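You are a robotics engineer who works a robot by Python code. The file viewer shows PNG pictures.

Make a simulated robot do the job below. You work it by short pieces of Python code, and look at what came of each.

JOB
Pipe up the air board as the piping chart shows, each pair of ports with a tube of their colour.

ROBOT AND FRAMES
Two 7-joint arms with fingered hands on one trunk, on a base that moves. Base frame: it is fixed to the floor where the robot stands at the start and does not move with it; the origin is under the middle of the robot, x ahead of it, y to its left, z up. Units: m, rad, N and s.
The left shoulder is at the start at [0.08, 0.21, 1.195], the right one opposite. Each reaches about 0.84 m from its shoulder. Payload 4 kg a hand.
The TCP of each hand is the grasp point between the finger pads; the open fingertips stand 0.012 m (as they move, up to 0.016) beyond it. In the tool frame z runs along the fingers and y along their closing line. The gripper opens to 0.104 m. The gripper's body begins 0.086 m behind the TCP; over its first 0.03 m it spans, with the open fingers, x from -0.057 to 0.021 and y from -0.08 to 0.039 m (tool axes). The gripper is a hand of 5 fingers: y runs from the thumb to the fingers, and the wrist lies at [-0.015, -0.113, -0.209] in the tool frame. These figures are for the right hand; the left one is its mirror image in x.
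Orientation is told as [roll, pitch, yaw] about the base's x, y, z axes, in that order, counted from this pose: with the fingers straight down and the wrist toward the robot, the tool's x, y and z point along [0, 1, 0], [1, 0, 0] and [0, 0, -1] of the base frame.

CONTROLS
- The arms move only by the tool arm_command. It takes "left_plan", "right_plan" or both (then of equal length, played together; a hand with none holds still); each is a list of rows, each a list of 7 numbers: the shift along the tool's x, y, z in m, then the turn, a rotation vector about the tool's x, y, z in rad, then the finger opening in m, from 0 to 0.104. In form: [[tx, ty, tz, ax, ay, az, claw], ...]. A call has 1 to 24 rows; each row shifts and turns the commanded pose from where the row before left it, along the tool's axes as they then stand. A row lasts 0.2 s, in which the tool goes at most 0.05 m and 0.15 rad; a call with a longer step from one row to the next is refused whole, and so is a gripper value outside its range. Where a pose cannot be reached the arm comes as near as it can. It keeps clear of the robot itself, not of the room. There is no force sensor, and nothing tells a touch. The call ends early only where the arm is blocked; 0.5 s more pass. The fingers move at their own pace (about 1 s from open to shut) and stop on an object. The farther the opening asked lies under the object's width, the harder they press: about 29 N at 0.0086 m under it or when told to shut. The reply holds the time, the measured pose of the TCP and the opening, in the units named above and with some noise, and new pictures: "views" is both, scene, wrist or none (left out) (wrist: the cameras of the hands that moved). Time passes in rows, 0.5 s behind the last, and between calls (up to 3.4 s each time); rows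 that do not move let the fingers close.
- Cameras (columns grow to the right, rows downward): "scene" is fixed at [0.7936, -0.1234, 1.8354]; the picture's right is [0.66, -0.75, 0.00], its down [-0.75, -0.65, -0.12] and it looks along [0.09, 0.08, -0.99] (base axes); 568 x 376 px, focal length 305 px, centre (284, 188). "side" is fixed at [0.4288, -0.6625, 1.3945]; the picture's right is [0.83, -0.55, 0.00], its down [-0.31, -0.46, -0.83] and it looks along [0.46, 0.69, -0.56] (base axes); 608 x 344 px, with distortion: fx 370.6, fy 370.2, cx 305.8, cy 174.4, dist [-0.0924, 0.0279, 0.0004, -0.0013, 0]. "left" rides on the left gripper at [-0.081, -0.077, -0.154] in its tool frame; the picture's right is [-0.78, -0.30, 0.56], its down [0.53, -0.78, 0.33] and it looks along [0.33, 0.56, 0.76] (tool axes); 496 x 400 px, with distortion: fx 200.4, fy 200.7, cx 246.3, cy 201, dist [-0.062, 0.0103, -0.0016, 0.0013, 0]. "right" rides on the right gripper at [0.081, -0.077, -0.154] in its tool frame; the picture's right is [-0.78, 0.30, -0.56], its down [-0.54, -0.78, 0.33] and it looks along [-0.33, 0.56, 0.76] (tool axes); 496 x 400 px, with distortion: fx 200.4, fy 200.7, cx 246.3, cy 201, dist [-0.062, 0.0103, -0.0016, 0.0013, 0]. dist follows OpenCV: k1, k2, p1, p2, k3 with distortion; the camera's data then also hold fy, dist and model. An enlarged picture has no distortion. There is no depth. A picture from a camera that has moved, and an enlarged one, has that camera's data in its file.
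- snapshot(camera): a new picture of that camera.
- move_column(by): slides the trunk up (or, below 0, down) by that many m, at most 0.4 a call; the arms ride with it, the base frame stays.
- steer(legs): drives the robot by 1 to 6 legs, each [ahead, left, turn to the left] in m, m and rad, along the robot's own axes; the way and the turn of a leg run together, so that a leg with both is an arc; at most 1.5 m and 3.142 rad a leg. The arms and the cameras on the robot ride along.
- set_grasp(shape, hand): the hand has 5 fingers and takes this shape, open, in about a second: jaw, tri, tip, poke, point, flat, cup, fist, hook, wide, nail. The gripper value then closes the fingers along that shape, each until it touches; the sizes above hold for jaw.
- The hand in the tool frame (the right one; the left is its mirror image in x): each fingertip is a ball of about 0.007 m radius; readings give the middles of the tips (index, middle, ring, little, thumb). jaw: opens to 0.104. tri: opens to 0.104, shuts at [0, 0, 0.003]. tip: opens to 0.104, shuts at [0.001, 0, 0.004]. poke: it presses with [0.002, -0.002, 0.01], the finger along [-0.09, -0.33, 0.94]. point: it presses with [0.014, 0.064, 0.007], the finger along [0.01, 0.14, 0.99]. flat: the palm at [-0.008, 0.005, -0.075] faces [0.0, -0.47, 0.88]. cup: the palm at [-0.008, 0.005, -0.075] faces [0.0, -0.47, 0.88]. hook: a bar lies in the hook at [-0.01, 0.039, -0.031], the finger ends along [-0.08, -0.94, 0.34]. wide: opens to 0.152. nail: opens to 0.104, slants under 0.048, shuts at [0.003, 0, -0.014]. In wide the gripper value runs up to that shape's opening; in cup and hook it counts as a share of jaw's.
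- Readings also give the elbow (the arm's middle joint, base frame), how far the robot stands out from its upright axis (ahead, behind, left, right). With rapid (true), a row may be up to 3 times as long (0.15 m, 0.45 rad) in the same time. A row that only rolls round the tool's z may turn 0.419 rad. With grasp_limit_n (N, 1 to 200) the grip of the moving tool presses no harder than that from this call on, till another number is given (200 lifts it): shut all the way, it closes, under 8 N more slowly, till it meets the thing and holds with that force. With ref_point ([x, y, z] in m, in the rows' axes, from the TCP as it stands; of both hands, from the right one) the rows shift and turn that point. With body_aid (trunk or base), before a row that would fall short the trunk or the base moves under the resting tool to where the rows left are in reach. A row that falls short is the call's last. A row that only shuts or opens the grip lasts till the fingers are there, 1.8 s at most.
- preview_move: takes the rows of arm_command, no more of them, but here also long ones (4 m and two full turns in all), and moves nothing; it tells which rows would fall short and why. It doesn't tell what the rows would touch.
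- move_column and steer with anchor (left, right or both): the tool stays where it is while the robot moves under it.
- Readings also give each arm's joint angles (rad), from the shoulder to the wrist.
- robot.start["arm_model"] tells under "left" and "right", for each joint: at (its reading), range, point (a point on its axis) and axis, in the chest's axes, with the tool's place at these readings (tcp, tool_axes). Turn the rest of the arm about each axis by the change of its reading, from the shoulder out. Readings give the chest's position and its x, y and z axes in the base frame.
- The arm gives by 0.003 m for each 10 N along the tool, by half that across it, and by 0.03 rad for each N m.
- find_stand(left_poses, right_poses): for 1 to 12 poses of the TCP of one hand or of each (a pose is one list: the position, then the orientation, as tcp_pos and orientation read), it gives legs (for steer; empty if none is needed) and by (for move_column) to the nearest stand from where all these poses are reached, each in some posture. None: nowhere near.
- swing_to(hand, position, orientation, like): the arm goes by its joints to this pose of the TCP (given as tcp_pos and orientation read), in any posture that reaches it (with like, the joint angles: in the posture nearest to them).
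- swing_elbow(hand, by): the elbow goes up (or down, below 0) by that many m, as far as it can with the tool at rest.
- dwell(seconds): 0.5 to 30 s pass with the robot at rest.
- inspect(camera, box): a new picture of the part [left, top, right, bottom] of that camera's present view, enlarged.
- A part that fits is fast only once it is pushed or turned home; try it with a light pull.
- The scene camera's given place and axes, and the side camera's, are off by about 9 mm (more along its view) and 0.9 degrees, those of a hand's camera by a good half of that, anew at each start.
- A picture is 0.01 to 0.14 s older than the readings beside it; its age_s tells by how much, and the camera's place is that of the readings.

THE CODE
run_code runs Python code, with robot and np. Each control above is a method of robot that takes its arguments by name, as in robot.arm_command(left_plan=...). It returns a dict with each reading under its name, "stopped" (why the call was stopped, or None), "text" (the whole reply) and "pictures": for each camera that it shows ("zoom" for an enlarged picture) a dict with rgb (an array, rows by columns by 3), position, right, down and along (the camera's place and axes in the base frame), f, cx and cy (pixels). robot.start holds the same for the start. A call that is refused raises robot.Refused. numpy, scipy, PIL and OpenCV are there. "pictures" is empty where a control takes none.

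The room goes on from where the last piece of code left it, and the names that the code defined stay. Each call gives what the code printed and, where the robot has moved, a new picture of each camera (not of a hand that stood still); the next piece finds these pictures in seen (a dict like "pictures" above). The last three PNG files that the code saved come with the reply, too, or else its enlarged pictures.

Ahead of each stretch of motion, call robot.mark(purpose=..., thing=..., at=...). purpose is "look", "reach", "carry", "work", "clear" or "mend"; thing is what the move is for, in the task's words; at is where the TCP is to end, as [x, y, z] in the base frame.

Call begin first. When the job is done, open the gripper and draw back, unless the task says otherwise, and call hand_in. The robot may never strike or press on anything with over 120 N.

Request:
begin()

```text
The code runs in /workdir/runs/start0.
t: 0.0
left_tcp_pos: [0.4555, 0.1793, 0.8747]
left_orientation: [0.001, 0.003, 0.0]
left_gripper_width: 0.1039
left_shape: jaw
left_fingertips: [[-0.0057, 0.0576, 0.0036], [0.0111, 0.0589, 0.004], [0.028, 0.0597, 0.0004], [0.0435, 0.0566, -0.0192], [-0.0002, -0.0588, 0.002]]
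left_joint angles: [-0.038, 0.152, -0.024, 2.03, -0.035, -1.536, 0.054]
left_elbow: [0.1057, 0.2102, 0.8939]
right_tcp_pos: [0.437, -0.1394, 0.9827]
right_orientation: [0.001, 0.002, -0.001]
right_gripper_width: 0.1038
right_shape: jaw
right_fingertips: [[0.0061, 0.0581, 0.0033], [-0.0112, 0.0589, 0.004], [-0.0286, 0.0594, -0.0001], [-0.0429, 0.0565, -0.0184], [-0.0001, -0.0591, 0.0019]]
right_joint angles: [-0.115, 0.489, -0.124, 2.157, -0.098, -2.009, 0.173]
right_elbow: [0.204, -0.1994, 0.9216]
trunk travel left (down, up): [-0.57, 0.27]
robot x, y, heading: [0.0022, -0.0001, -0.002]
stands out: [0.531, 0.27, 0.277, 0.281]
chest position: [0.0026, 0.0003, 1.194]
chest axes: [[1.0, 0.0, -0.002], [0.0, 1.0, -0.0001], [0.002, 0.0001, 1.0]]
at 0 s; pictures: scene, right, left, side
```

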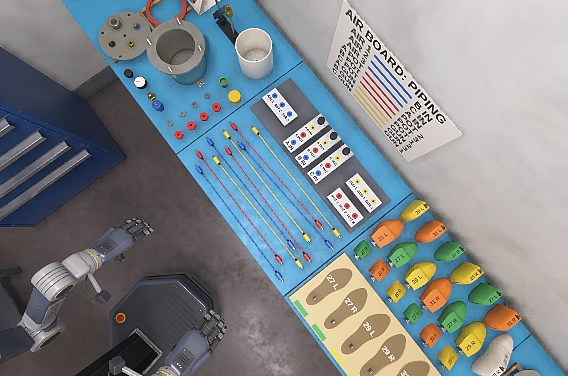

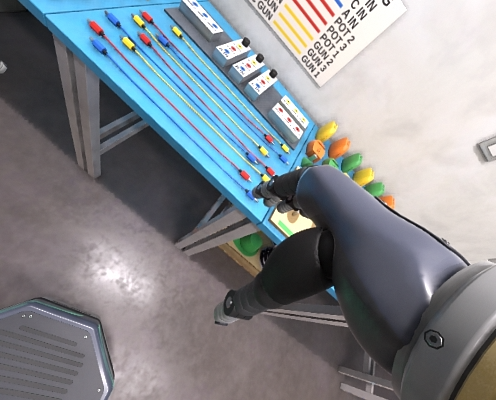

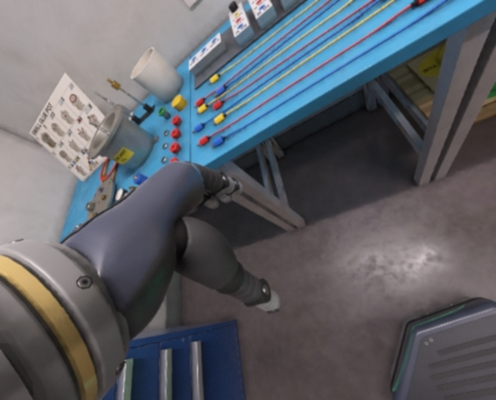

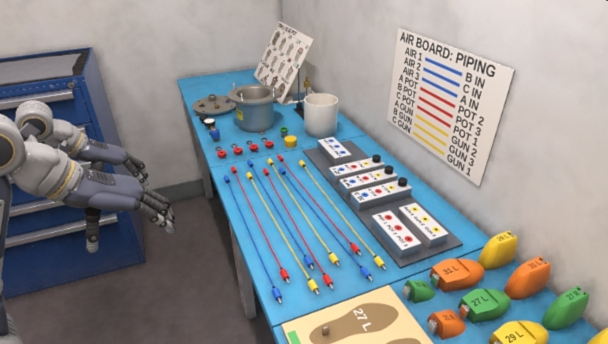

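```python
from PIL import Image
import json
def save(p,name,scale=1):
    im=Image.fromarray(np.asarray(p['rgb']).astype('uint8'))
    if scale!=1: im=im.resize((int(im.width*scale),int(im.height*scale)),Image.LANCZOS)
    im.save(name)
Z={}
def zoom(cam,box,name):
    r=robot.inspect(camera=cam,box=box)
    p=r['pictures']['zoom']; Z[name]=p; save(p,name+'.png')
    print(name,np.asarray(p['rgb']).shape,{k:v for k,v in p.items() if k!='rgb'})
    return p
zoom('side',[380,20,530,190],'chart')
zoom('side',[295,130,470,275],'board_side')
zoom('scene',[245,80,395,240],'board_scene')
print(robot.start.keys())
print(json.dumps(robot.start['arm_model']))
```

```text
chart (346, 608, 3) {'position': array([ 0.4288, -0.6625,  1.3945]), 'right': array([ 0.8345, -0.5511,  0.    ]), 'down': array([-0.3058, -0.4631, -0.8319]), 'along': array([ 0.4584,  0.6942, -0.555 ]), 'f': 717.7, 'cx': 3.6, 'cy': 314.2, 'age_s': 0.023}
board_side (346, 608, 3) {'position': array([ 0.4288, -0.6625,  1.3945]), 'right': array([ 0.8345, -0.5511,  0.    ]), 'down': array([-0.3058, -0.4631, -0.8319]), 'along': array([ 0.4584,  0.6942, -0.555 ]), 'f': 861.8, 'cx': 120.5, 'cy': 105.4, 'age_s': 0.023}
board_scene (376, 568, 3) {'position': array([ 0.7936, -0.1234,  1.8354]), 'right': array([ 0.6563, -0.7545,  0.    ]), 'down': array([-0.749 , -0.6515, -0.1208]), 'along': array([ 0.0912,  0.0793, -0.9927]), 'f': 717.3, 'cx': 199.4, 'cy': 253.8, 'age_s': 0.04}
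dict_keys(['stopped', 'text', 't', 'left_tcp_pos', 'left_orientation', 'left_gripper_width', 'left_shape', 'left_fingertips', 'left_joint angles', 'left_elbow', 'right_tcp_pos', 'right_orientation', 'right_gripper_width', 'right_shape', 'right_fingertips', 'right_joint angles', 'right_elbow', 'trunk travel left (down, up)', 'robot x, y, heading', 'stands out', 'chest position', 'chest axes', 'pictures', 'arm_model'])
{"left": {"at": [-0.03857, 0.15219, -0.02461, 2.03017, -0.03491, -1.53676, 0.05376], "range": [[-1.8675, 1.8675], [-1.15192, 2.16421], [-2.56563, 2.56563], [0.03491, 2.56563], [-2.86234, 2.86234], [-2.00713, 2.00713], [-3.00197, 3.00197]], "point": [[0.0775, 0.2099, 0.0703], [0.0776, 0.2099, 0.0003], [0.0914, 0.2094, -0.0887], [0.1039, 0.2094, -0.2992], [0.1707, 0.2049, -0.2276], [0.3372, 0.1939, -0.1101], [0.3795, 0.1939, -0.1659]], "axis": [[-0.002, -0.0001, 1.0], [-0.0386, -0.9993, -0.0002], [-0.1535, 0.0058, 0.9881], [-0.063, -0.998, -0.004], [-0.8158, 0.0538, -0.5758], [-0.0428, -0.9986, -0.0326], [-0.6042, -0.0001, 0.7968]], "slides": [false, false, false, false, false, false, false], "tcp": [0.4513, 0.179, -0.319], "tool_axes": [[0.0001, 1.0, 0.0001], [1.0, -0.0001, 0.003], [0.003, 0.0001, -1.0]]}, "right": {"at": [-0.11502, 0.48869, -0.12444, 2.1567, -0.09721, -2.00975, 0.17366], "range": [[-1.8675, 1.8675], [-1.15192, 2.16421], [-2.56563, 2.56563], [0.03491, 2.56563], [-2.86234, 2.86234], [-2.00713, 2.00713], [-3.00197, 3.00197]], "point": [[0.0775, -0.2101, 0.0702], [0.0776, -0.2101, 0.0002], [0.1197, -0.2053, -0.0791], [0.201, -0.1984, -0.2737], [0.2272, -0.1868, -0.18], [0.3198, -0.1548, -0.001], [0.3621, -0.1548, -0.0568]], "axis": [[0.002, 0.0001, -1.0], [0.1147, -0.9934, 0.0001], [0.4682, 0.0539, -0.882], [0.2226, -0.9731, 0.0587], [0.4537, 0.1567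, 0.8773], [0.1378, -0.9849, 0.1046], [0.6042, -0.0001, -0.7968]], "slides": [false, false, false, false, false, false, false], "tcp": [0.4339, -0.1398, -0.2099], "tool_axes": [[-0.0001, 1.0, -0.0002], [1.0, 0.0001, 0.003], [0.003, -0.0002, -1.0]]}}
at 0 s; pictures: chart.png, board_side.png, board_scene.png
```

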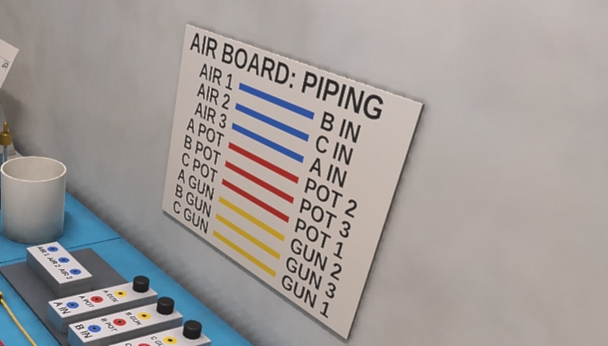

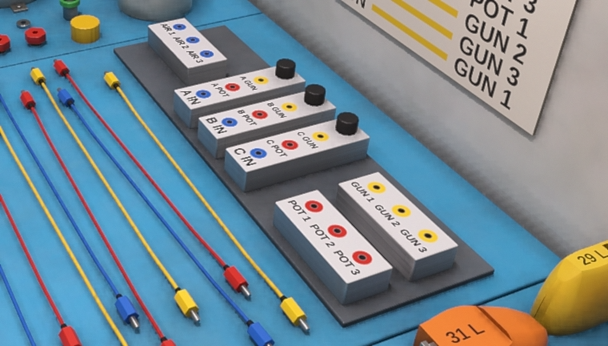

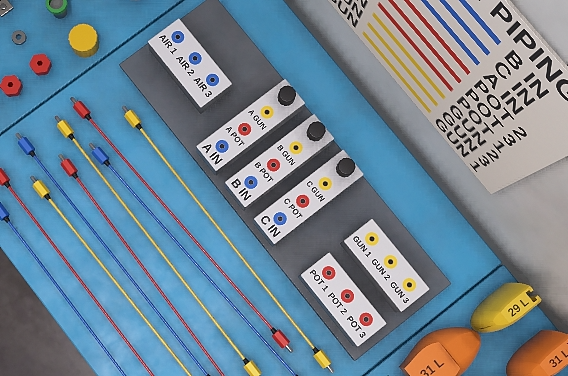

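```python
zoom('side',[385,25,520,180],'chart2')
zoom('side',[215,148,315,205],'plugsL_side')
zoom('side',[265,240,395,312],'plugsR_side')
```

```text
chart2 (346, 608, 3) {'position': array([ 0.4288, -0.6625,  1.3945]), 'right': array([ 0.8345, -0.5511,  0.    ]), 'down': array([-0.3058, -0.4631, -0.8319]), 'along': array([ 0.4584,  0.6942, -0.555 ]), 'f': 789.4, 'cx': -19.9, 'cy': 333.3, 'age_s': 0.023}
plugsL_side (346, 608, 3) {'position': array([ 0.4288, -0.6625,  1.3945]), 'right': array([ 0.8345, -0.5511,  0.    ]), 'down': array([-0.3058, -0.4631, -0.8319]), 'along': array([ 0.4584,  0.6942, -0.555 ]), 'f': 2233.4, 'cx': 551.2, 'cy': 159.9, 'age_s': 0.023}
plugsR_side (346, 608, 3) {'position': array([ 0.4288, -0.6625,  1.3945]), 'right': array([ 0.8345, -0.5511,  0.    ]), 'down': array([-0.3058, -0.4631, -0.8319]), 'along': array([ 0.4584,  0.6942, -0.555 ]), 'f': 1704.2, 'cx': 189.8, 'cy': -301.2, 'age_s': 0.023}
at 0 s; pictures: chart2.png, plugsL_side.png, plugsR_side.png
```

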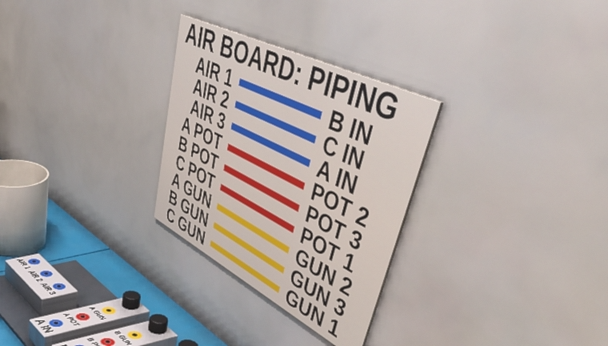

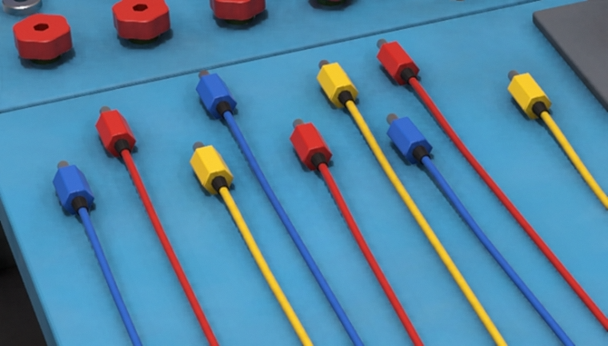

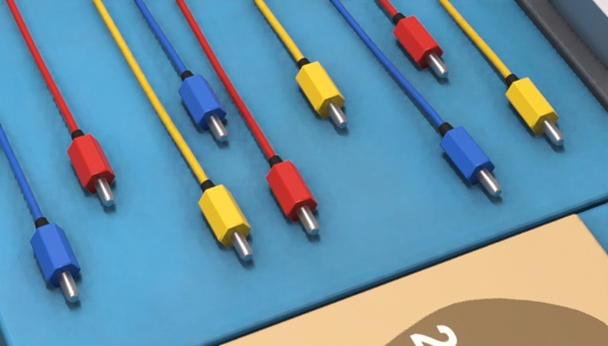

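```python
zoom('scene',[180,115,275,180],'plugsL_scene')
zoom('scene',[255,215,355,288],'plugsR_scene')
zoom('scene',[180,110,355,295],'tubes_scene')
```

```text
plugsL_scene (376, 568, 3) {'position': array([ 0.7936, -0.1234,  1.8354]), 'right': array([ 0.6563, -0.7545,  0.    ]), 'down': array([-0.749 , -0.6515, -0.1208]), 'along': array([ 0.0912,  0.0793, -0.9927]), 'f': 1765.7, 'cx': 610.8, 'cy': 422.3, 'age_s': 0.04}
plugsR_scene (376, 568, 3) {'position': array([ 0.7936, -0.1234,  1.8354]), 'right': array([ 0.6563, -0.7545,  0.    ]), 'down': array([-0.749 , -0.6515, -0.1208]), 'along': array([ 0.0912,  0.0793, -0.9927]), 'f': 1572.2, 'cx': 175.8, 'cy': -139.1, 'age_s': 0.04}
tubes_scene (376, 568, 3) {'position': array([ 0.7936, -0.1234,  1.8354]), 'right': array([ 0.6563, -0.7545,  0.    ]), 'down': array([-0.749 , -0.6515, -0.1208]), 'along': array([ 0.0912,  0.0793, -0.9927]), 'f': 620.4, 'cx': 317.5, 'cy': 158.5, 'age_s': 0.04}
at 0 s; pictures: plugsL_scene.png, plugsR_scene.png, tubes_scene.png
```

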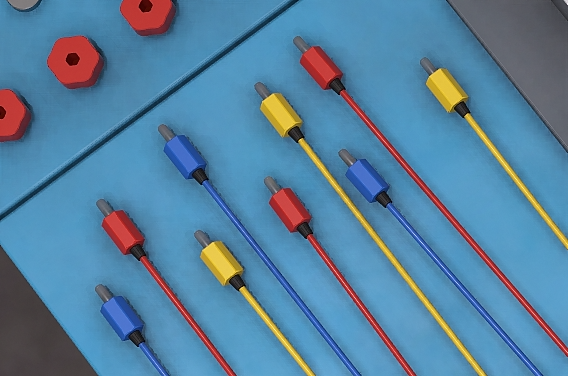

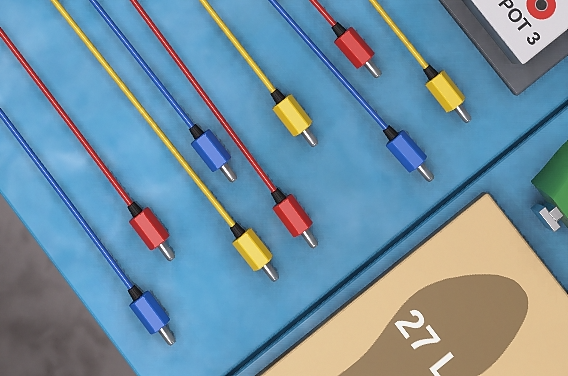

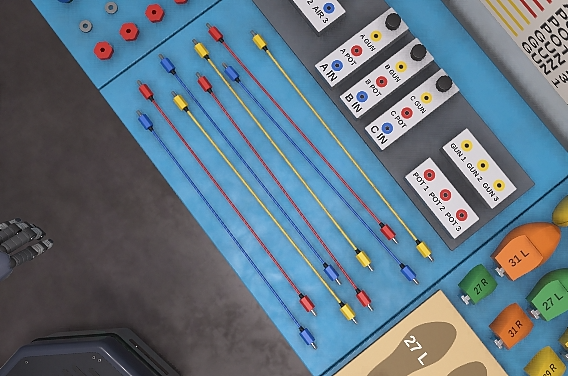

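```python
import cv2
from scipy.spatial.transform import Rotation as Rot
from scipy.optimize import least_squares
np.set_printoptions(precision=4,suppress=True,linewidth=160)
def ray(p,u,v):
    if p.get('dist') is not None:
        K=np.array([[p['f'],0,p['cx']],[0,p.get('fy',p['f']),p['cy']],[0,0,1.]])
        x,y=cv2.undistortPoints(np.array([[[u,v]]],float),K,np.array(p['dist'],float))[0,0]
    else:
        x=(u-p['cx'])/p['f']; y=(v-p['cy'])/p.get('fy',p['f'])
    d=np.array(p['right'])*x+np.array(p['down'])*y+np.array(p['along'])
    return np.array(p['position'],float),d/np.linalg.norm(d)
def proj(p,X):
    X=np.atleast_2d(X)-np.array(p['position'])
    c=np.stack([X@np.array(p['right']),X@np.array(p['down']),X@np.array(p['along'])],1)
    if p.get('dist') is not None:
        K=np.array([[p['f'],0,p['cx']],[0,p.get('fy',p['f']),p['cy']],[0,0,1.]])
        return cv2.projectPoints(c,np.zeros(3),np.zeros(3),K,np.array(p['dist'],float))[0][:,0].squeeze()
    return np.stack([c[:,0]/c[:,2]*p['f']+p['cx'],c[:,1]/c[:,2]*p.get('fy',p['f'])+p['cy']],1).squeeze()
def tri(*rays):
    A=np.zeros((3,3));b=np.zeros(3)
    for o,d in rays:
        M=np.eye(3)-np.outer(d,d);A+=M;b+=M@o
    X=np.linalg.solve(A,b)
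    return X,[float(np.linalg.norm(np.cross(X-o,d))) for o,d in rays]
def onz(p,u,v,z):
    o,d=ray(p,u,v); return o+d*(z-o[2])/d[2]
Ls=[(120,317),(122,232),(221,263),(184,157),(289,209),(281,114),(367,180),(321,67),(447,90)]
Ld=[(73,187),(115,131),(211,167),(215,96),(310,146),(337,84),(408,139),(397,63),(528,95)]
Rs=[(149,313),(149,229),(252,250),(210,150),(293,216),(293,115),(406,151),(354,48),(445,91)]
Rd=[(54,254),(91,163),(224,215),(202,101),(291,189),(319,89),(467,156),(417,42),(532,105)]
for a,b in zip(Ls,Ld): print('L',tri(ray(Z['plugsL_scene'],*a),ray(Z['plugsL_side'],*b)))
for a,b in zip(Rs,Rd): print('R',tri(ray(Z['plugsR_scene'],*a),ray(Z['plugsR_side'],*b)))
names=['AIR1','AIR2','AIR3','AIN','APOT','AGUN','BIN','BPOT','BGUN','CIN','CPOT','CGUN','POT1','POT2','POT3','GUN1','GUN2','GUN3']
Ps=[(177,37),(195,58),(213,80),(222,146),(244,129),(267,112),(250,182),(273,165),(296,148),(279,218),(302,201),(325,184),(328,273),(347,296),(366,319),(371,239),(390,262),(409,285)]
Pd=[(180,27),(193,40),(207,53),(203,94),(233,87),(261,80),(229,122),(260,114),(289,106),(258,153),(290,144),(320,136),(314,206),(337,231),(362,257),(376,187),(400,210),(427,236)]
for n,a,b in zip(names,Ps,Pd): print(n,tri(ray(Z['board_scene'],*a),ray(Z['board_side'],*b)))
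print({k:v for k,v in robot.start['pictures']['right'].items() if k!='rgb'})
```

```text
L (array([0.7397, 0.2349, 0.764 ]), [0.0036917599539042466, 0.003691759953904509])
L (array([0.7791, 0.2708, 0.7637]), [0.00428314077452205, 0.004283140774522103])
L (array([0.8049, 0.2108, 0.7654]), [0.004376656077428173, 0.004376656077428103])
L (array([0.8391, 0.275 , 0.7623]), [0.00481809167969538, 0.004818091679695421])
L (array([0.8575, 0.203 , 0.7634]), [0.004774564055432077, 0.004774564055431816])
L (array([0.8987, 0.2478, 0.7636]), [0.005324634385189151, 0.005324634385189257])
L (array([0.9024, 0.1787, 0.7649]), [0.005397863178521448, 0.005397863178521803])
L (array([0.9374, 0.2498, 0.7629]), [0.005706800182202353, 0.005706800182202207])
L (array([0.9775, 0.1799, 0.7652]), [0.006029350969597725, 0.0060293509695976])
R (array([ 0.6513, -0.2208,  0.7713]), [0.002399446365881387, 0.0023994463658812437])
R (array([ 0.6919, -0.185 ,  0.7705]), [0.002673097532865024, 0.0026730975328648474])
R (array([ 0.7264, -0.2451,  0.7717]), [0.0028324762895157226, 0.0028324762895156376])
R (array([ 0.7572, -0.1814,  0.7702]), [0.0030382881759754726, 0.0030382881759754054])
R (array([ 0.7605, -0.2507,  0.7725]), [0.0034225060322583645, 0.003422506032258106])
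R (array([ 0.8103, -0.2075,  0.7706]), [0.0041495080245885505, 0.004149508024588648])
R (array([ 0.8422, -0.2798,  0.7712]), [0.003707207560663522, 0.0037072075606638367])
R (array([ 0.8711, -0.2093,  0.7707]), [0.00421492230675898, 0.004214922306759044])
R (array([ 0.8894, -0.2736,  0.772 ]), [0.004021855649978274, 0.004021855649978252])
AIR1 (array([1.1116, 0.2053, 0.797 ]), [0.005538894308840737, 0.005538894308840772])
AIR2 (array([1.1038, 0.1631, 0.7978]), [0.006185719988576931, 0.006185719988576684])
AIR3 (array([1.0945, 0.1196, 0.8009]), [0.00637087732148955, 0.00637087732148931])
AIN (array([1.0274, 0.0431, 0.7993]), [0.005881187997964235, 0.005881187997963538])
APOT (array([1.069 , 0.035 , 0.7996]), [0.005204312326857309, 0.0052043123268576035])
AGUN (array([1.1102, 0.0266, 0.8006]), [0.0061690027447440406, 0.006169002744744423])
BIN (array([ 1.0137, -0.024 ,  0.8002]), [0.005138467972173435, 0.005138467972173315])
BPOT (array([ 1.0551, -0.033 ,  0.8016]), [0.0051955618348603376, 0.005195561834860476])
BGUN (array([ 1.0958, -0.0415,  0.8033]), [0.006086641351771471, 0.0060866413517715])
CIN (array([ 1.001 , -0.091 ,  0.8007]), [0.00478676912799615, 0.0047867691279962375])
CPOT (array([ 1.0419, -0.1   ,  0.8025]), [0.00489575074000465, 0.004895750740004427])
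CGUN (array([ 1.0826, -0.1085,  0.8031]), [0.0058114984066401695, 0.005811498406640166])
POT1 (array([ 0.9858, -0.1966,  0.8034]), [0.0043943554744813595, 0.0043943554744816276])
POT2 (array([ 0.978 , -0.2382,  0.8036]), [0.004715334272840549, 0.004715334272840547])
POT3 (array([ 0.9703, -0.2794,  0.8046]), [0.004790214827273839, 0.004790214827273667])
GUN1 (array([ 1.0642, -0.2113,  0.8041]), [0.005104047511777807, 0.005104047511777711])
GUN2 (array([ 1.0556, -0.2528,  0.8054]), [0.005590400458491816, 0.005590400458492069])
GUN3 (array([ 1.0481, -0.2945,  0.8046]), [0.005490502279941176, 0.005490502279941122])
{'position': array([ 0.3619, -0.0584,  1.1367]), 'right': array([ 0.2966, -0.775 ,  0.5579]), 'down': array([-0.7773, -0.5354, -0.3305]), 'along': array([ 0.5548, -0.3357, -0.7613]), 'f': 200.4, 'cx': 246.3, 'cy': 201.0, 'fy': 200.7, 'dist': array([-0.062 ,  0.0103, -0.0016,  0.0013,  0.    ]), 'model': 'radial', 'age_s': 0.042}
at 0 s; pictures: none, as the robot has not moved
```

```python
zoom('right',[0,0,330,270],'bench_r')
zoom('left',[170,0,496,270],'bench_l')
zoom('side',[60,140,200,260],'hands_side')
S0=robot.start['pictures']
for uv in [(215,295),(185,272),(140,278),(220,325),(100,320)]:
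    print(uv,onz(S0['scene'],*uv,0.15),onz(S0['scene'],*uv,0.25))
yaw=-0.193
U=np.array([np.cos(yaw),np.sin(yaw),0]);V=np.array([-np.sin(yaw),np.cos(yaw),0])
for uv in [(176,153),(287,296),(304,61),(413,193)]:
    X=onz(S0['scene'],*uv,0.76);print(uv,X,X@U,X@V)
for uv in [(90,178),(101,176),(178,245),(186,256)]:
    X=onz(S0['right'],*uv,0);print('legs r',uv,X,X@U,X@V)
for uv in [(415,184),(428,184),(303,222),(288,228)]:
    X=onz(S0['left'],*uv,0);print('legs l',uv,X,X@U,X@V)
```

```text
bench_r (394, 496, 3) {'position': array([ 0.3619, -0.0584,  1.1367]), 'right': array([ 0.2966, -0.775 ,  0.5579]), 'down': array([-0.7773, -0.5354, -0.3305]), 'along': array([ 0.5548, -0.3357, -0.7613]), 'f': 266.6, 'cx': 370.2, 'cy': 292.8, 'age_s': 0.042}
bench_l (394, 496, 3) {'position': array([0.3788, 0.0986, 1.0283]), 'right': array([-0.2956, -0.7764, -0.5566]), 'down': array([-0.7776,  0.5341, -0.3319]), 'along': array([ 0.5549,  0.3348, -0.7616]), 'f': 268.7, 'cx': 120.8, 'cy': 292.9, 'age_s': 0.024}
hands_side (346, 608, 3) {'position': array([ 0.4288, -0.6625,  1.3945]), 'right': array([ 0.8345, -0.5511,  0.    ]), 'down': array([-0.3058, -0.4631, -0.8319]), 'along': array([ 0.4584,  0.6942, -0.555 ]), 'f': 1025.2, 'cx': 804.8, 'cy': 99.0, 'age_s': 0.023}
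(215, 295) [ 0.2729 -0.0884  0.15  ] [ 0.3038 -0.0905  0.25  ]
(185, 272) [0.255  0.1144 0.15  ] [0.287  0.1003 0.25  ]
(140, 278) [0.0735 0.2752 0.15  ] [0.1163 0.2515 0.25  ]
(220, 325) [ 0.1776 -0.2118  0.15  ] [ 0.2142 -0.2066  0.25  ]
(100, 320) [-0.22    0.2837  0.15  ] [-0.1598  0.2595  0.25  ]
(176, 153) [0.733  0.3391 0.76  ] 0.6543554425784094 0.4734314277695375
(287, 296) [ 0.6197 -0.2882  0.76  ] 0.6635141988686127 -0.16396182498726203
(304, 61) [1.3024 0.22   0.76  ] 1.236009212474301 0.4657406799573224
(413, 193) [ 1.1788 -0.394   0.76  ] 1.232529061959934 -0.16056874114993583
legs r (90, 178) [0.7542 0.2869 0.    ] 0.685134609305264 0.4262619089998327
legs r (101, 176) [0.7927 0.2564 0.    ] 0.7288570832335792 0.4036543790213424
legs r (178, 245) [ 0.6715 -0.2655  0.    ] 0.709970207283616 -0.1317878616369196
legs r (186, 256) [ 0.6381 -0.3341  0.    ] 0.6903637726729941 -0.20551819973325852
legs l (415, 184) [ 0.6854 -0.2311  0.    ] 0.7170233804221511 -0.09529279662222227
legs l (428, 184) [ 0.6581 -0.2668  0.    ] 0.6971089068403632 -0.13564450911644857
legs l (303, 222) [0.7977 0.282  0.    ] 0.7287931335871307 0.42980717251667605
legs l (288, 228) [0.8114 0.3715 0.    ] 0.7250307430500738 0.5202428601126169
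at 0 s; pictures: bench_r.png, bench_l.png, hands_side.png
```

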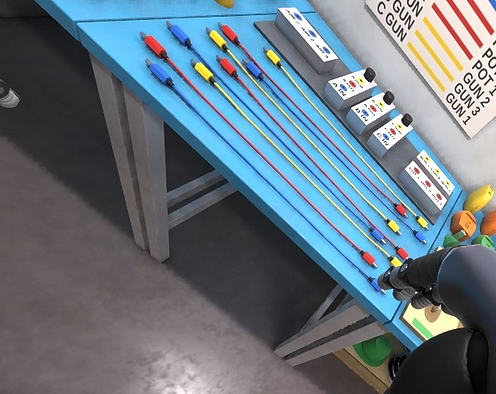

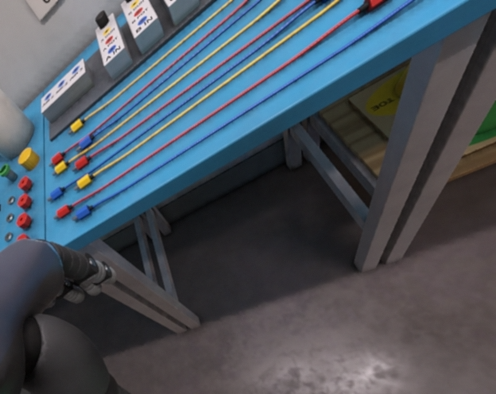

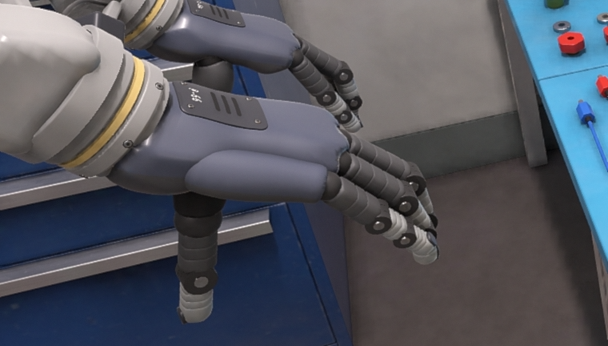

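```python
robot.mark(purpose='reach',thing='yellow tube',at=[0.889,-0.274,0.80])
r=robot.set_grasp(shape='tip',hand='right')
r=robot.set_grasp(shape='tip',hand='left')
print(r['text'])
zoom('side',[60,140,200,260],'hands_side')
zoom('scene',[150,290,250,376],'handR_scene')
zoom('right',[180,130,400,350],'handR_own')
```

```text
t: 1.8
left_tcp_pos: [0.4557, 0.1795, 0.8746]
left_orientation: [0.001, 0.003, 0.0]
left_gripper_width: 0.1034
left_shape: tip
left_fingertips: [[-0.0015, 0.0582, 0.0032], [0.0089, -0.0035, -0.0425], [0.0245, -0.0085, -0.0497], [0.0352, -0.0084, -0.0551], [-0.0002, -0.0588, 0.002]]
left_joint angles: [-0.038, 0.154, -0.024, 2.028, -0.035, -1.538, 0.054]
left_elbow: [0.1057, 0.2102, 0.8939]
right_tcp_pos: [0.4368, -0.1398, 0.9827]
right_orientation: [0.001, 0.002, -0.001]
right_gripper_width: 0.1039
right_shape: tip
right_fingertips: [[-0.0002, 0.0581, 0.0018], [-0.0088, -0.0026, -0.0476], [-0.0243, -0.0072, -0.0559], [-0.0369, -0.0083, -0.0617], [0.0001, -0.0604, 0.0032]]
right_joint angles: [-0.113, 0.489, -0.124, 2.157, -0.096, -2.011, 0.173]
right_elbow: [0.204, -0.1994, 0.9216]
trunk travel left (down, up): [-0.57, 0.27]
robot x, y, heading: [0.0022, -0.0001, -0.002]
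stands out: [0.522, 0.27, 0.277, 0.281]
chest position: [0.0025, 0.0003, 1.194]
chest axes: [[1.0, 0.0, -0.002], [0.0, 1.0, -0.0001], [0.002, 0.0001, 1.0]]
hands_side (346, 608, 3) {'position': array([ 0.4288, -0.6625,  1.3945]), 'right': array([ 0.8345, -0.5511,  0.    ]), 'down': array([-0.3058, -0.4631, -0.8319]), 'along': array([ 0.4584,  0.6942, -0.555 ]), 'f': 1025.2, 'cx': 804.8, 'cy': 99.0, 'age_s': 0.022}
handR_scene (376, 568, 3) {'position': array([ 0.7936, -0.1234,  1.8354]), 'right': array([ 0.6563, -0.7545,  0.    ]), 'down': array([-0.749 , -0.6515, -0.1208]), 'along': array([ 0.0912,  0.0793, -0.9927]), 'f': 1334.6, 'cx': 651.3, 'cy': -446.0, 'age_s': 0.039}
handR_own (394, 496, 3) {'position': array([ 0.3618, -0.0588,  1.1367]), 'right': array([ 0.2972, -0.775 ,  0.5577]), 'down': array([-0.7777, -0.5354, -0.3296]), 'along': array([ 0.554 , -0.3358, -0.7618]), 'f': 339.5, 'cx': 168.0, 'cy': 124.3, 'age_s': 0.041}
at 2 s; pictures: scene, side, hands_side.png, handR_scene.png, handR_own.png
```

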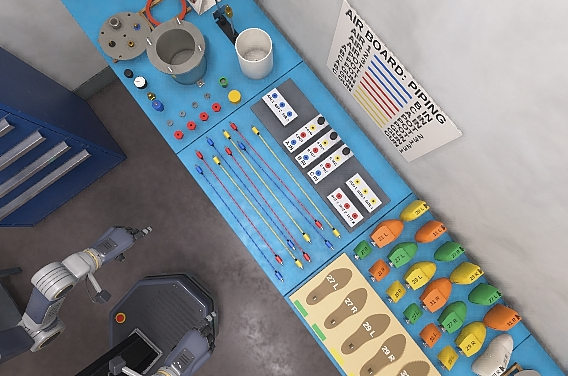

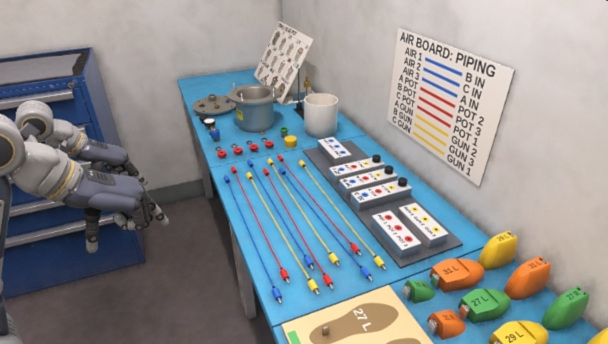

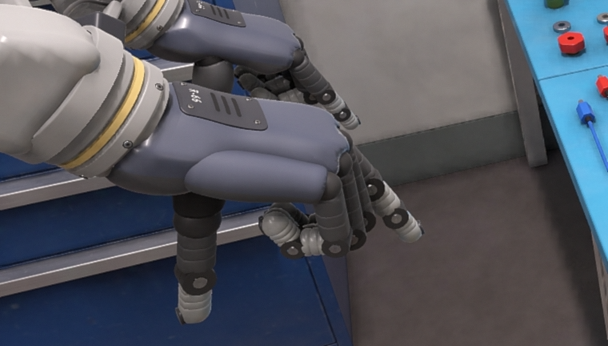

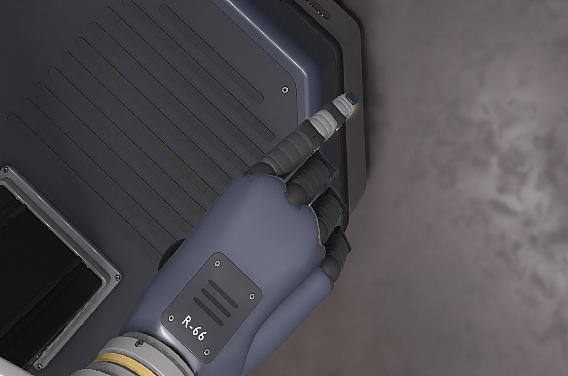

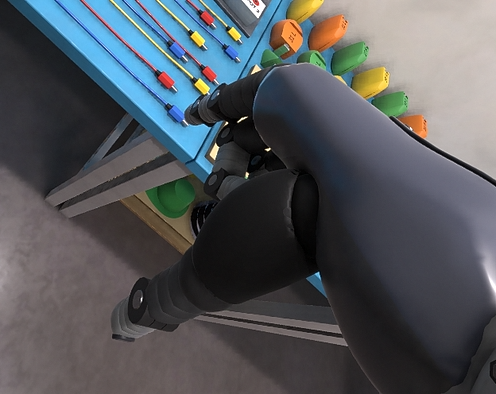

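```python
def Rtool(o):
    R0=np.array([[0,1,0],[1,0,0],[0,0,-1.]]).T
    return Rot.from_euler('xyz',o).as_matrix()@R0
def ori(R):
    R0=np.array([[0,1,0],[1,0,0],[0,0,-1.]]).T
    return Rot.from_matrix(R@R0.T).as_euler('xyz')
pR=np.array(r['right_tcp_pos']);RR=Rtool(r['right_orientation'])
pL=np.array(r['left_tcp_pos']);RL=Rtool(r['left_orientation'])
print(proj(seen['scene'],pL+RL@np.array([-0.081,-0.077,-0.154])),proj(seen['side'],pR+RR@np.array([0.081,-0.077,-0.154])))
p=zoom('side',[80,175,180,232],'knuck')
for t in r['right_fingertips']: print(proj(p,pR+RR@np.array(t)))
save(p,'knuck.png',2)
p=zoom('scene',[60,215,160,310],'handL_scene');save(p,'handL_scene.png',2)
p=zoom('side',[300,250,400,307],'plug_side6');save(p,'plug_side6.png',2)
```

```text
[112.2297 290.9871] [ 44.1581 144.8246]
knuck (346, 608, 3) {'position': array([ 0.4288, -0.6625,  1.3945]), 'right': array([ 0.8345, -0.5511,  0.    ]), 'down': array([-0.3058, -0.4631, -0.8319]), 'along': array([ 0.4584,  0.6942, -0.555 ]), 'f': 2121.9, 'cx': 1334.6, 'cy': 0.9, 'age_s': 0.022}
[541.3081 280.4208]
[281.4969 240.3072]
[266.0242 254.5787]
[265.0211 265.951 ]
[ 97.4    444.6058]
handL_scene (376, 568, 3) {'position': array([ 0.7936, -0.1234,  1.8354]), 'right': array([ 0.6563, -0.7545,  0.    ]), 'down': array([-0.749 , -0.6515, -0.1208]), 'along': array([ 0.0912,  0.0793, -0.9927]), 'f': 1208.1, 'cx': 972.7, 'cy': -106.9, 'age_s': 0.039}
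plug_side6 (346, 608, 3) {'position': array([ 0.4288, -0.6625,  1.3945]), 'right': array([ 0.8345, -0.5511,  0.    ]), 'down': array([-0.3058, -0.4631, -0.8319]), 'along': array([ 0.4584,  0.6942, -0.555 ]), 'f': 2167.8, 'cx': 40.0, 'cy': -444.7, 'age_s': 0.022}
at 2 s; pictures: knuck.png, handL_scene.png, plug_side6.png
```

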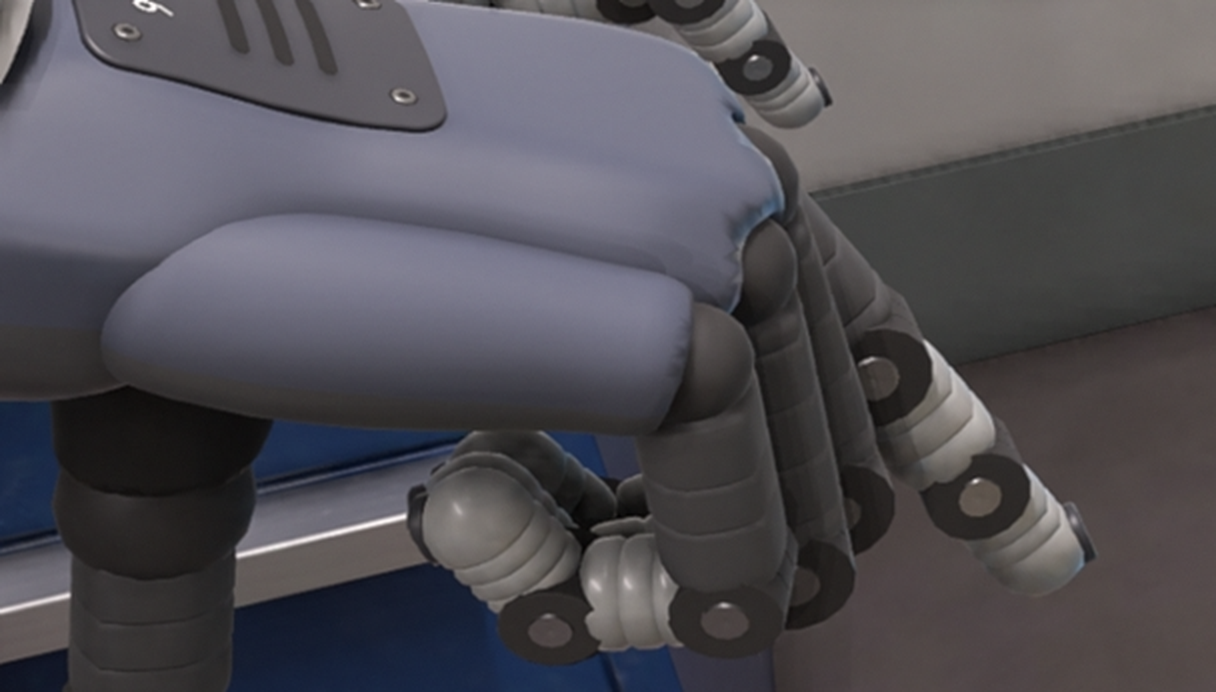

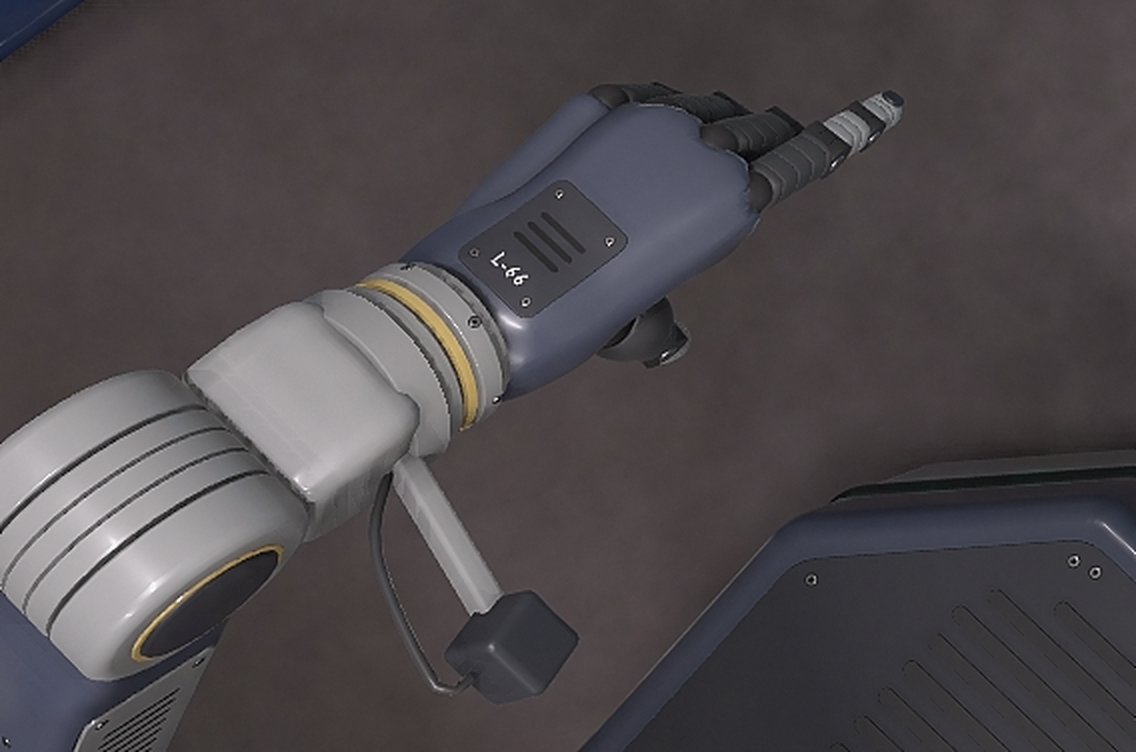

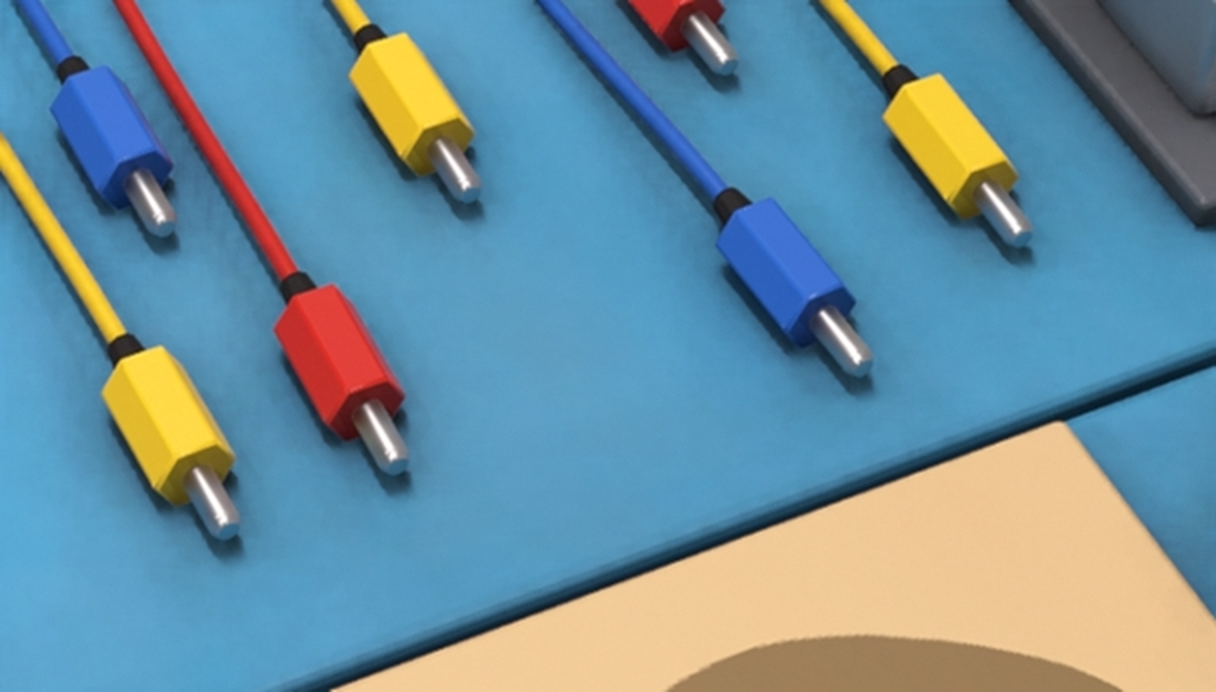

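```python
p=Z['knuck']
def on_tool_x(u,v,x):
    o,d=ray(p,u/2+26,v/2+5); o=RR.T@(o-pR); d=RR.T@d
    return o+d*(x-o[0])/d[0]
print('little PIP',on_tool_x(725,621,-0.052),'DIP',on_tool_x(548,630,-0.048),'MCP',on_tool_x(705,355,-0.047))
print('ring PIP',on_tool_x(800,580,-0.036),'mid PIP',on_tool_x(845,512,-0.018))
print('idx PIP',on_tool_x(878,376,-0.004),'DIP',on_tool_x(980,496,-0.006))
AM=robot.start['arm_model']
def fk(h,q):
    m=AM[h];T=np.eye(4);pts=[]
    for i in range(7):
        a=np.array(m['axis'][i]);a/=np.linalg.norm(a);pt=np.array(m['point'][i])
        pts.append(T[:3,:3]@pt+T[:3,3])
        R=Rot.from_rotvec(a*(q[i]-m['at'][i])).as_matrix()
        Ti=np.eye(4);Ti[:3,:3]=R;Ti[:3,3]=pt-R@pt
        T=T@Ti
    return T[:3,:3]@np.array(m['tcp'])+T[:3,3],T[:3,:3]@np.array(m['tool_axes']).T,np.array(pts)
def ik(h,pos,R,q0,wreg=0.003):
    lo,hi=np.array(AM[h]['range']).T
    q0=np.clip(q0,lo+.021,hi-.021)
    def f(q):
        P,Q,_=fk(h,q)
        return np.r_[P-pos,0.2*Rot.from_matrix(Q@R.T).as_rotvec(),wreg*(q-q0)]
    s=least_squares(f,q0,bounds=(lo+.02,hi-.02))
    return s.x,np.linalg.norm(s.fun[:6]),np.min(np.minimum(s.x-lo,hi-s.x))
# bench-frame poses (x=u,y=v)
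def grasp_R(h,s,yv,th):
    # s stem direction, yv closing line; right: s_tool=(-sin,0,cos); left mirrored
    s=np.array(s,float);s/=np.linalg.norm(s);yv=np.array(yv,float);yv-=s*(yv@s);yv/=np.linalg.norm(yv)
    st=np.array([(-1 if h=='right' else 1)*np.sin(th),0,np.cos(th)]);yt=np.array([0,1.,0])
    return np.stack([s,yv,np.cross(s,yv)],1)@np.stack([st,yt,np.cross(st,yt)],1).T
th=np.radians(40)
for su,cz in [(0.36,1.194),(0.40,1.194),(0.36,1.30),(0.42,1.28)]:
  print('stand',su,cz)
  C=np.array([su,0.145,cz])
  for h,P,s in [('right',(0.925,-0.097,0.77),(0,-1,0)),('right',(0.68,-0.09,0.77),(0,-1,0)),('left',(0.925,0.365,0.77),(0,1,0)),('left',(0.68,0.373,0.77),(0,1,0)),
              ('right',(1.085,-0.087,0.82),(0,0,-1)),('right',(1.0,0.24,0.82),(0,0,-1)),('left',(1.085,0.104,0.82),(0,0,-1)),('left',(1.05,0.416,0.82),(0,0,-1))]:
    q,e,mg=ik(h,np.array(P)-C,grasp_R(h,s,(1,0,0),th),np.array(AM[h]['at']))
    print(h,P,np.round(q,2),round(e,4),round(mg,2),'elbow',np.round(fk(h,q)[2][3]+C,2))
```

```text
little PIP [-0.052   0.0141 -0.0455] DIP [-0.048  -0.0051 -0.0504] MCP [-0.047   0.0215 -0.082 ]
ring PIP [-0.036   0.0249 -0.0352] mid PIP [-0.018   0.0341 -0.0297]
idx PIP [-0.004   0.0443 -0.0396] DIP [-0.006   0.0527 -0.0153]
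stand 0.36 1.194
right (0.925, -0.097, 0.77) [-0.01  0.4  -0.46  1.15 -0.84 -1.24  0.32] 0.0001 0.76 elbow [ 0.54 -0.07  0.91]
right (0.68, -0.09, 0.77) [-0.54 -0.35 -0.16  1.84 -1.09 -1.46  0.49] 0.0001 0.55 elbow [ 0.33 -0.13  0.92]
left (0.925, 0.365, 0.77) [-0.12  0.42 -0.37  1.12 -0.87 -1.27  0.35] 0.0001 0.74 elbow [0.54 0.35 0.91]
left (0.68, 0.373, 0.77) [-0.45 -0.34 -0.24  1.83 -1.11 -1.45  0.48] 0.0001 0.55 elbow [0.33 0.41 0.92]
right (1.085, -0.087, 0.82) [ 0.29  1.16  0.48  0.05  0.53 -0.92 -0.59] 0.0028 0.02 elbow [ 0.7  -0.13  1.06]
right (1.0, 0.24, 0.82) [-0.4   0.69  0.12  0.88  0.39 -0.75  0.34] 0.0001 0.84 elbow [0.6  0.01 0.95]
left (1.085, 0.104, 0.82) [-0.25  1.04  0.33  0.29  0.48 -0.64 -0.08] 0.0005 0.26 elbow [0.68 0.29 1.03]
left (1.05, 0.416, 0.82) [ 0.31  1.02  0.43  0.35  0.57 -1.11 -0.56] 0.0005 0.31 elbow [0.67 0.42 1.02]
stand 0.4 1.194
right (0.925, -0.097, 0.77) [-0.05  0.26 -0.38  1.31 -0.91 -1.26  0.29] 0.0001 0.75 elbow [ 0.54 -0.07  0.9 ]
right (0.68, -0.09, 0.77) [-0.64 -0.46 -0.19  1.89 -1.11 -1.54  0.6 ] 0.0001 0.46 elbow [ 0.36 -0.16  0.93]
left (0.925, 0.365, 0.77) [-0.15  0.28 -0.33  1.28 -0.92 -1.3   0.32] 0.0001 0.71 elbow [0.54 0.35 0.9 ]
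left (0.68, 0.373, 0.77) [-0.52 -0.45 -0.28  1.88 -1.15 -1.52  0.58] 0.0001 0.49 elbow [0.35 0.43 0.93]
right (1.085, -0.087, 0.82) [ 0.21  0.91  0.41  0.54  0.59 -1.13 -0.46] 0.0003 0.51 elbow [ 0.7 -0.1  1. ]
right (1.0, 0.24, 0.82) [-0.4   0.55  0.05  1.09  0.36 -0.8   0.45] 0.0001 1.05 elbow [ 0.61 -0.01  0.93]
left (1.085, 0.104, 0.82) [-0.29  0.82  0.22  0.68  0.48 -0.77  0.09] 0.0002 0.65 elbow [0.67 0.29 0.98]
left (1.05, 0.416, 0.82) [ 0.28  0.82  0.39  0.69  0.62 -1.25 -0.48] 0.0002 0.66 elbow [0.68 0.41 0.98]
stand 0.36 1.3
right (0.925, -0.097, 0.77) [-0.03  0.48 -0.59  0.71 -0.88 -1.08  0.71] 0.0002 0.67 elbow [ 0.56 -0.07  1.03]
right (0.68, -0.09, 0.77) [-0.56 -0.29 -0.14  1.44 -1.13 -1.31  0.8 ] 0.0001 0.7 elbow [ 0.35 -0.12  1.02]
left (0.925, 0.365, 0.77) [-0.14  0.5  -0.5   0.66 -0.91 -1.1   0.73] 0.0002 0.63 elbow [0.57 0.35 1.03]
left (0.68, 0.373, 0.77) [-0.48 -0.28 -0.21  1.43 -1.15 -1.31  0.79] 0.0001 0.7 elbow [0.35 0.41 1.02]
right (1.085, -0.087, 0.82) [ 0.26  1.    0.54  0.05  0.6  -0.71 -0.78] 0.0371 0.02 elbow [ 0.68 -0.12  1.12]
right (1.0, 0.24, 0.82) [-0.41  0.76  0.26  0.42  0.65 -0.44 -0.11] 0.0004 0.38 elbow [0.61 0.02 1.07]
left (1.085, 0.104, 0.82) [-0.24  0.99  0.54  0.05  0.61 -0.35 -0.47] 0.0319 0.02 elbow [0.67 0.29 1.12]
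left (1.05, 0.416, 0.82) [ 0.36  0.99  0.55  0.05  0.58 -0.82 -0.84] 0.0241 0.02 elbow [0.67 0.43 1.12]
stand 0.42 1.28
right (0.925, -0.097, 0.77) [-0.06  0.22 -0.41  1.07 -1.01 -1.13  0.56] 0.0001 0.88 elbow [ 0.55 -0.07  0.98]
right (0.68, -0.09, 0.77) [-0.7  -0.44 -0.19  1.59 -1.11 -1.47  0.88] 0.0001 0.54 elbow [ 0.39 -0.16  1.02]
left (0.925, 0.365, 0.77) [-0.16  0.25 -0.37  1.04 -1.   -1.18  0.59] 0.0001 0.83 elbow [0.55 0.35 0.98]
left (0.68, 0.373, 0.77) [-0.58 -0.43 -0.27  1.58 -1.16 -1.44  0.86] 0.0001 0.57 elbow [0.38 0.44 1.02]
right (1.085, -0.087, 0.82) [ 0.27  0.9   0.49  0.26  0.63 -0.95 -0.73] 0.0006 0.23 elbow [ 0.72 -0.12  1.08]
right (1.0, 0.24, 0.82) [-0.41  0.48  0.03  0.91  0.48 -0.56  0.31] 0.0002 0.87 elbow [ 0.61 -0.02  1.01]
left (1.085, 0.104, 0.82) [-0.3   0.78  0.31  0.46  0.64 -0.57 -0.19] 0.0003 0.42 elbow [0.69 0.29 1.05]
left (1.05, 0.416, 0.82) [ 0.32  0.79  0.45  0.46  0.66 -1.1  -0.72] 0.0004 0.42 elbow [0.69 0.41 1.06]
at 2 s; pictures: none, as the robot has not moved
```

```python
import pickle,os
def zq(cam,box,name,sv=False,sc=2):
    r=robot.inspect(camera=cam,box=[int(round(b)) for b in box]);p=r['pictures']['zoom'];p['cam']=cam;Z[name]=p
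    if sv: save(p,name+'.png',sc)
    return p
SZ={'scene':(568,376),'side':(608,344),'left':(496,400),'right':(496,400)}
def zat(cam,X,name,k=6,full=None,sv=False,sc=2):
    full=full or robot.snapshot(camera=cam)['pictures'][cam]
    u,v=proj(full,X);W,H=SZ[cam];w,h=W/k,H/k
    l=min(max(u-w/2,0),W-w);t=min(max(v-h/2,0),H-h)
    return zq(cam,[l,t,l+w,t+h],name,sv,sc)
P0={n:tri(ray(Z['board_scene'],*a),ray(Z['board_side'],*b))[0] for n,a,b in zip(names,Ps,Pd)}
for cam in ['scene','side','right','left']:
    full=robot.snapshot(camera=cam)['pictures'][cam]
    for n,X in [('air',P0['AIR2']),('abc',P0['BPOT']),('pg',(P0['POT2']+P0['GUN2'])/2)]:
        try: zat(cam,X,f'c0_{cam}_{n}',full=full)
        except Exception as e: print(cam,n,e)
save(Z['c0_scene_abc'],'a.png',2);save(Z['c0_side_pg'],'b.png',2);save(Z['c0_right_abc'],'c.png',2)
```

```text
at 2 s; pictures: a.png, b.png, c.png
```

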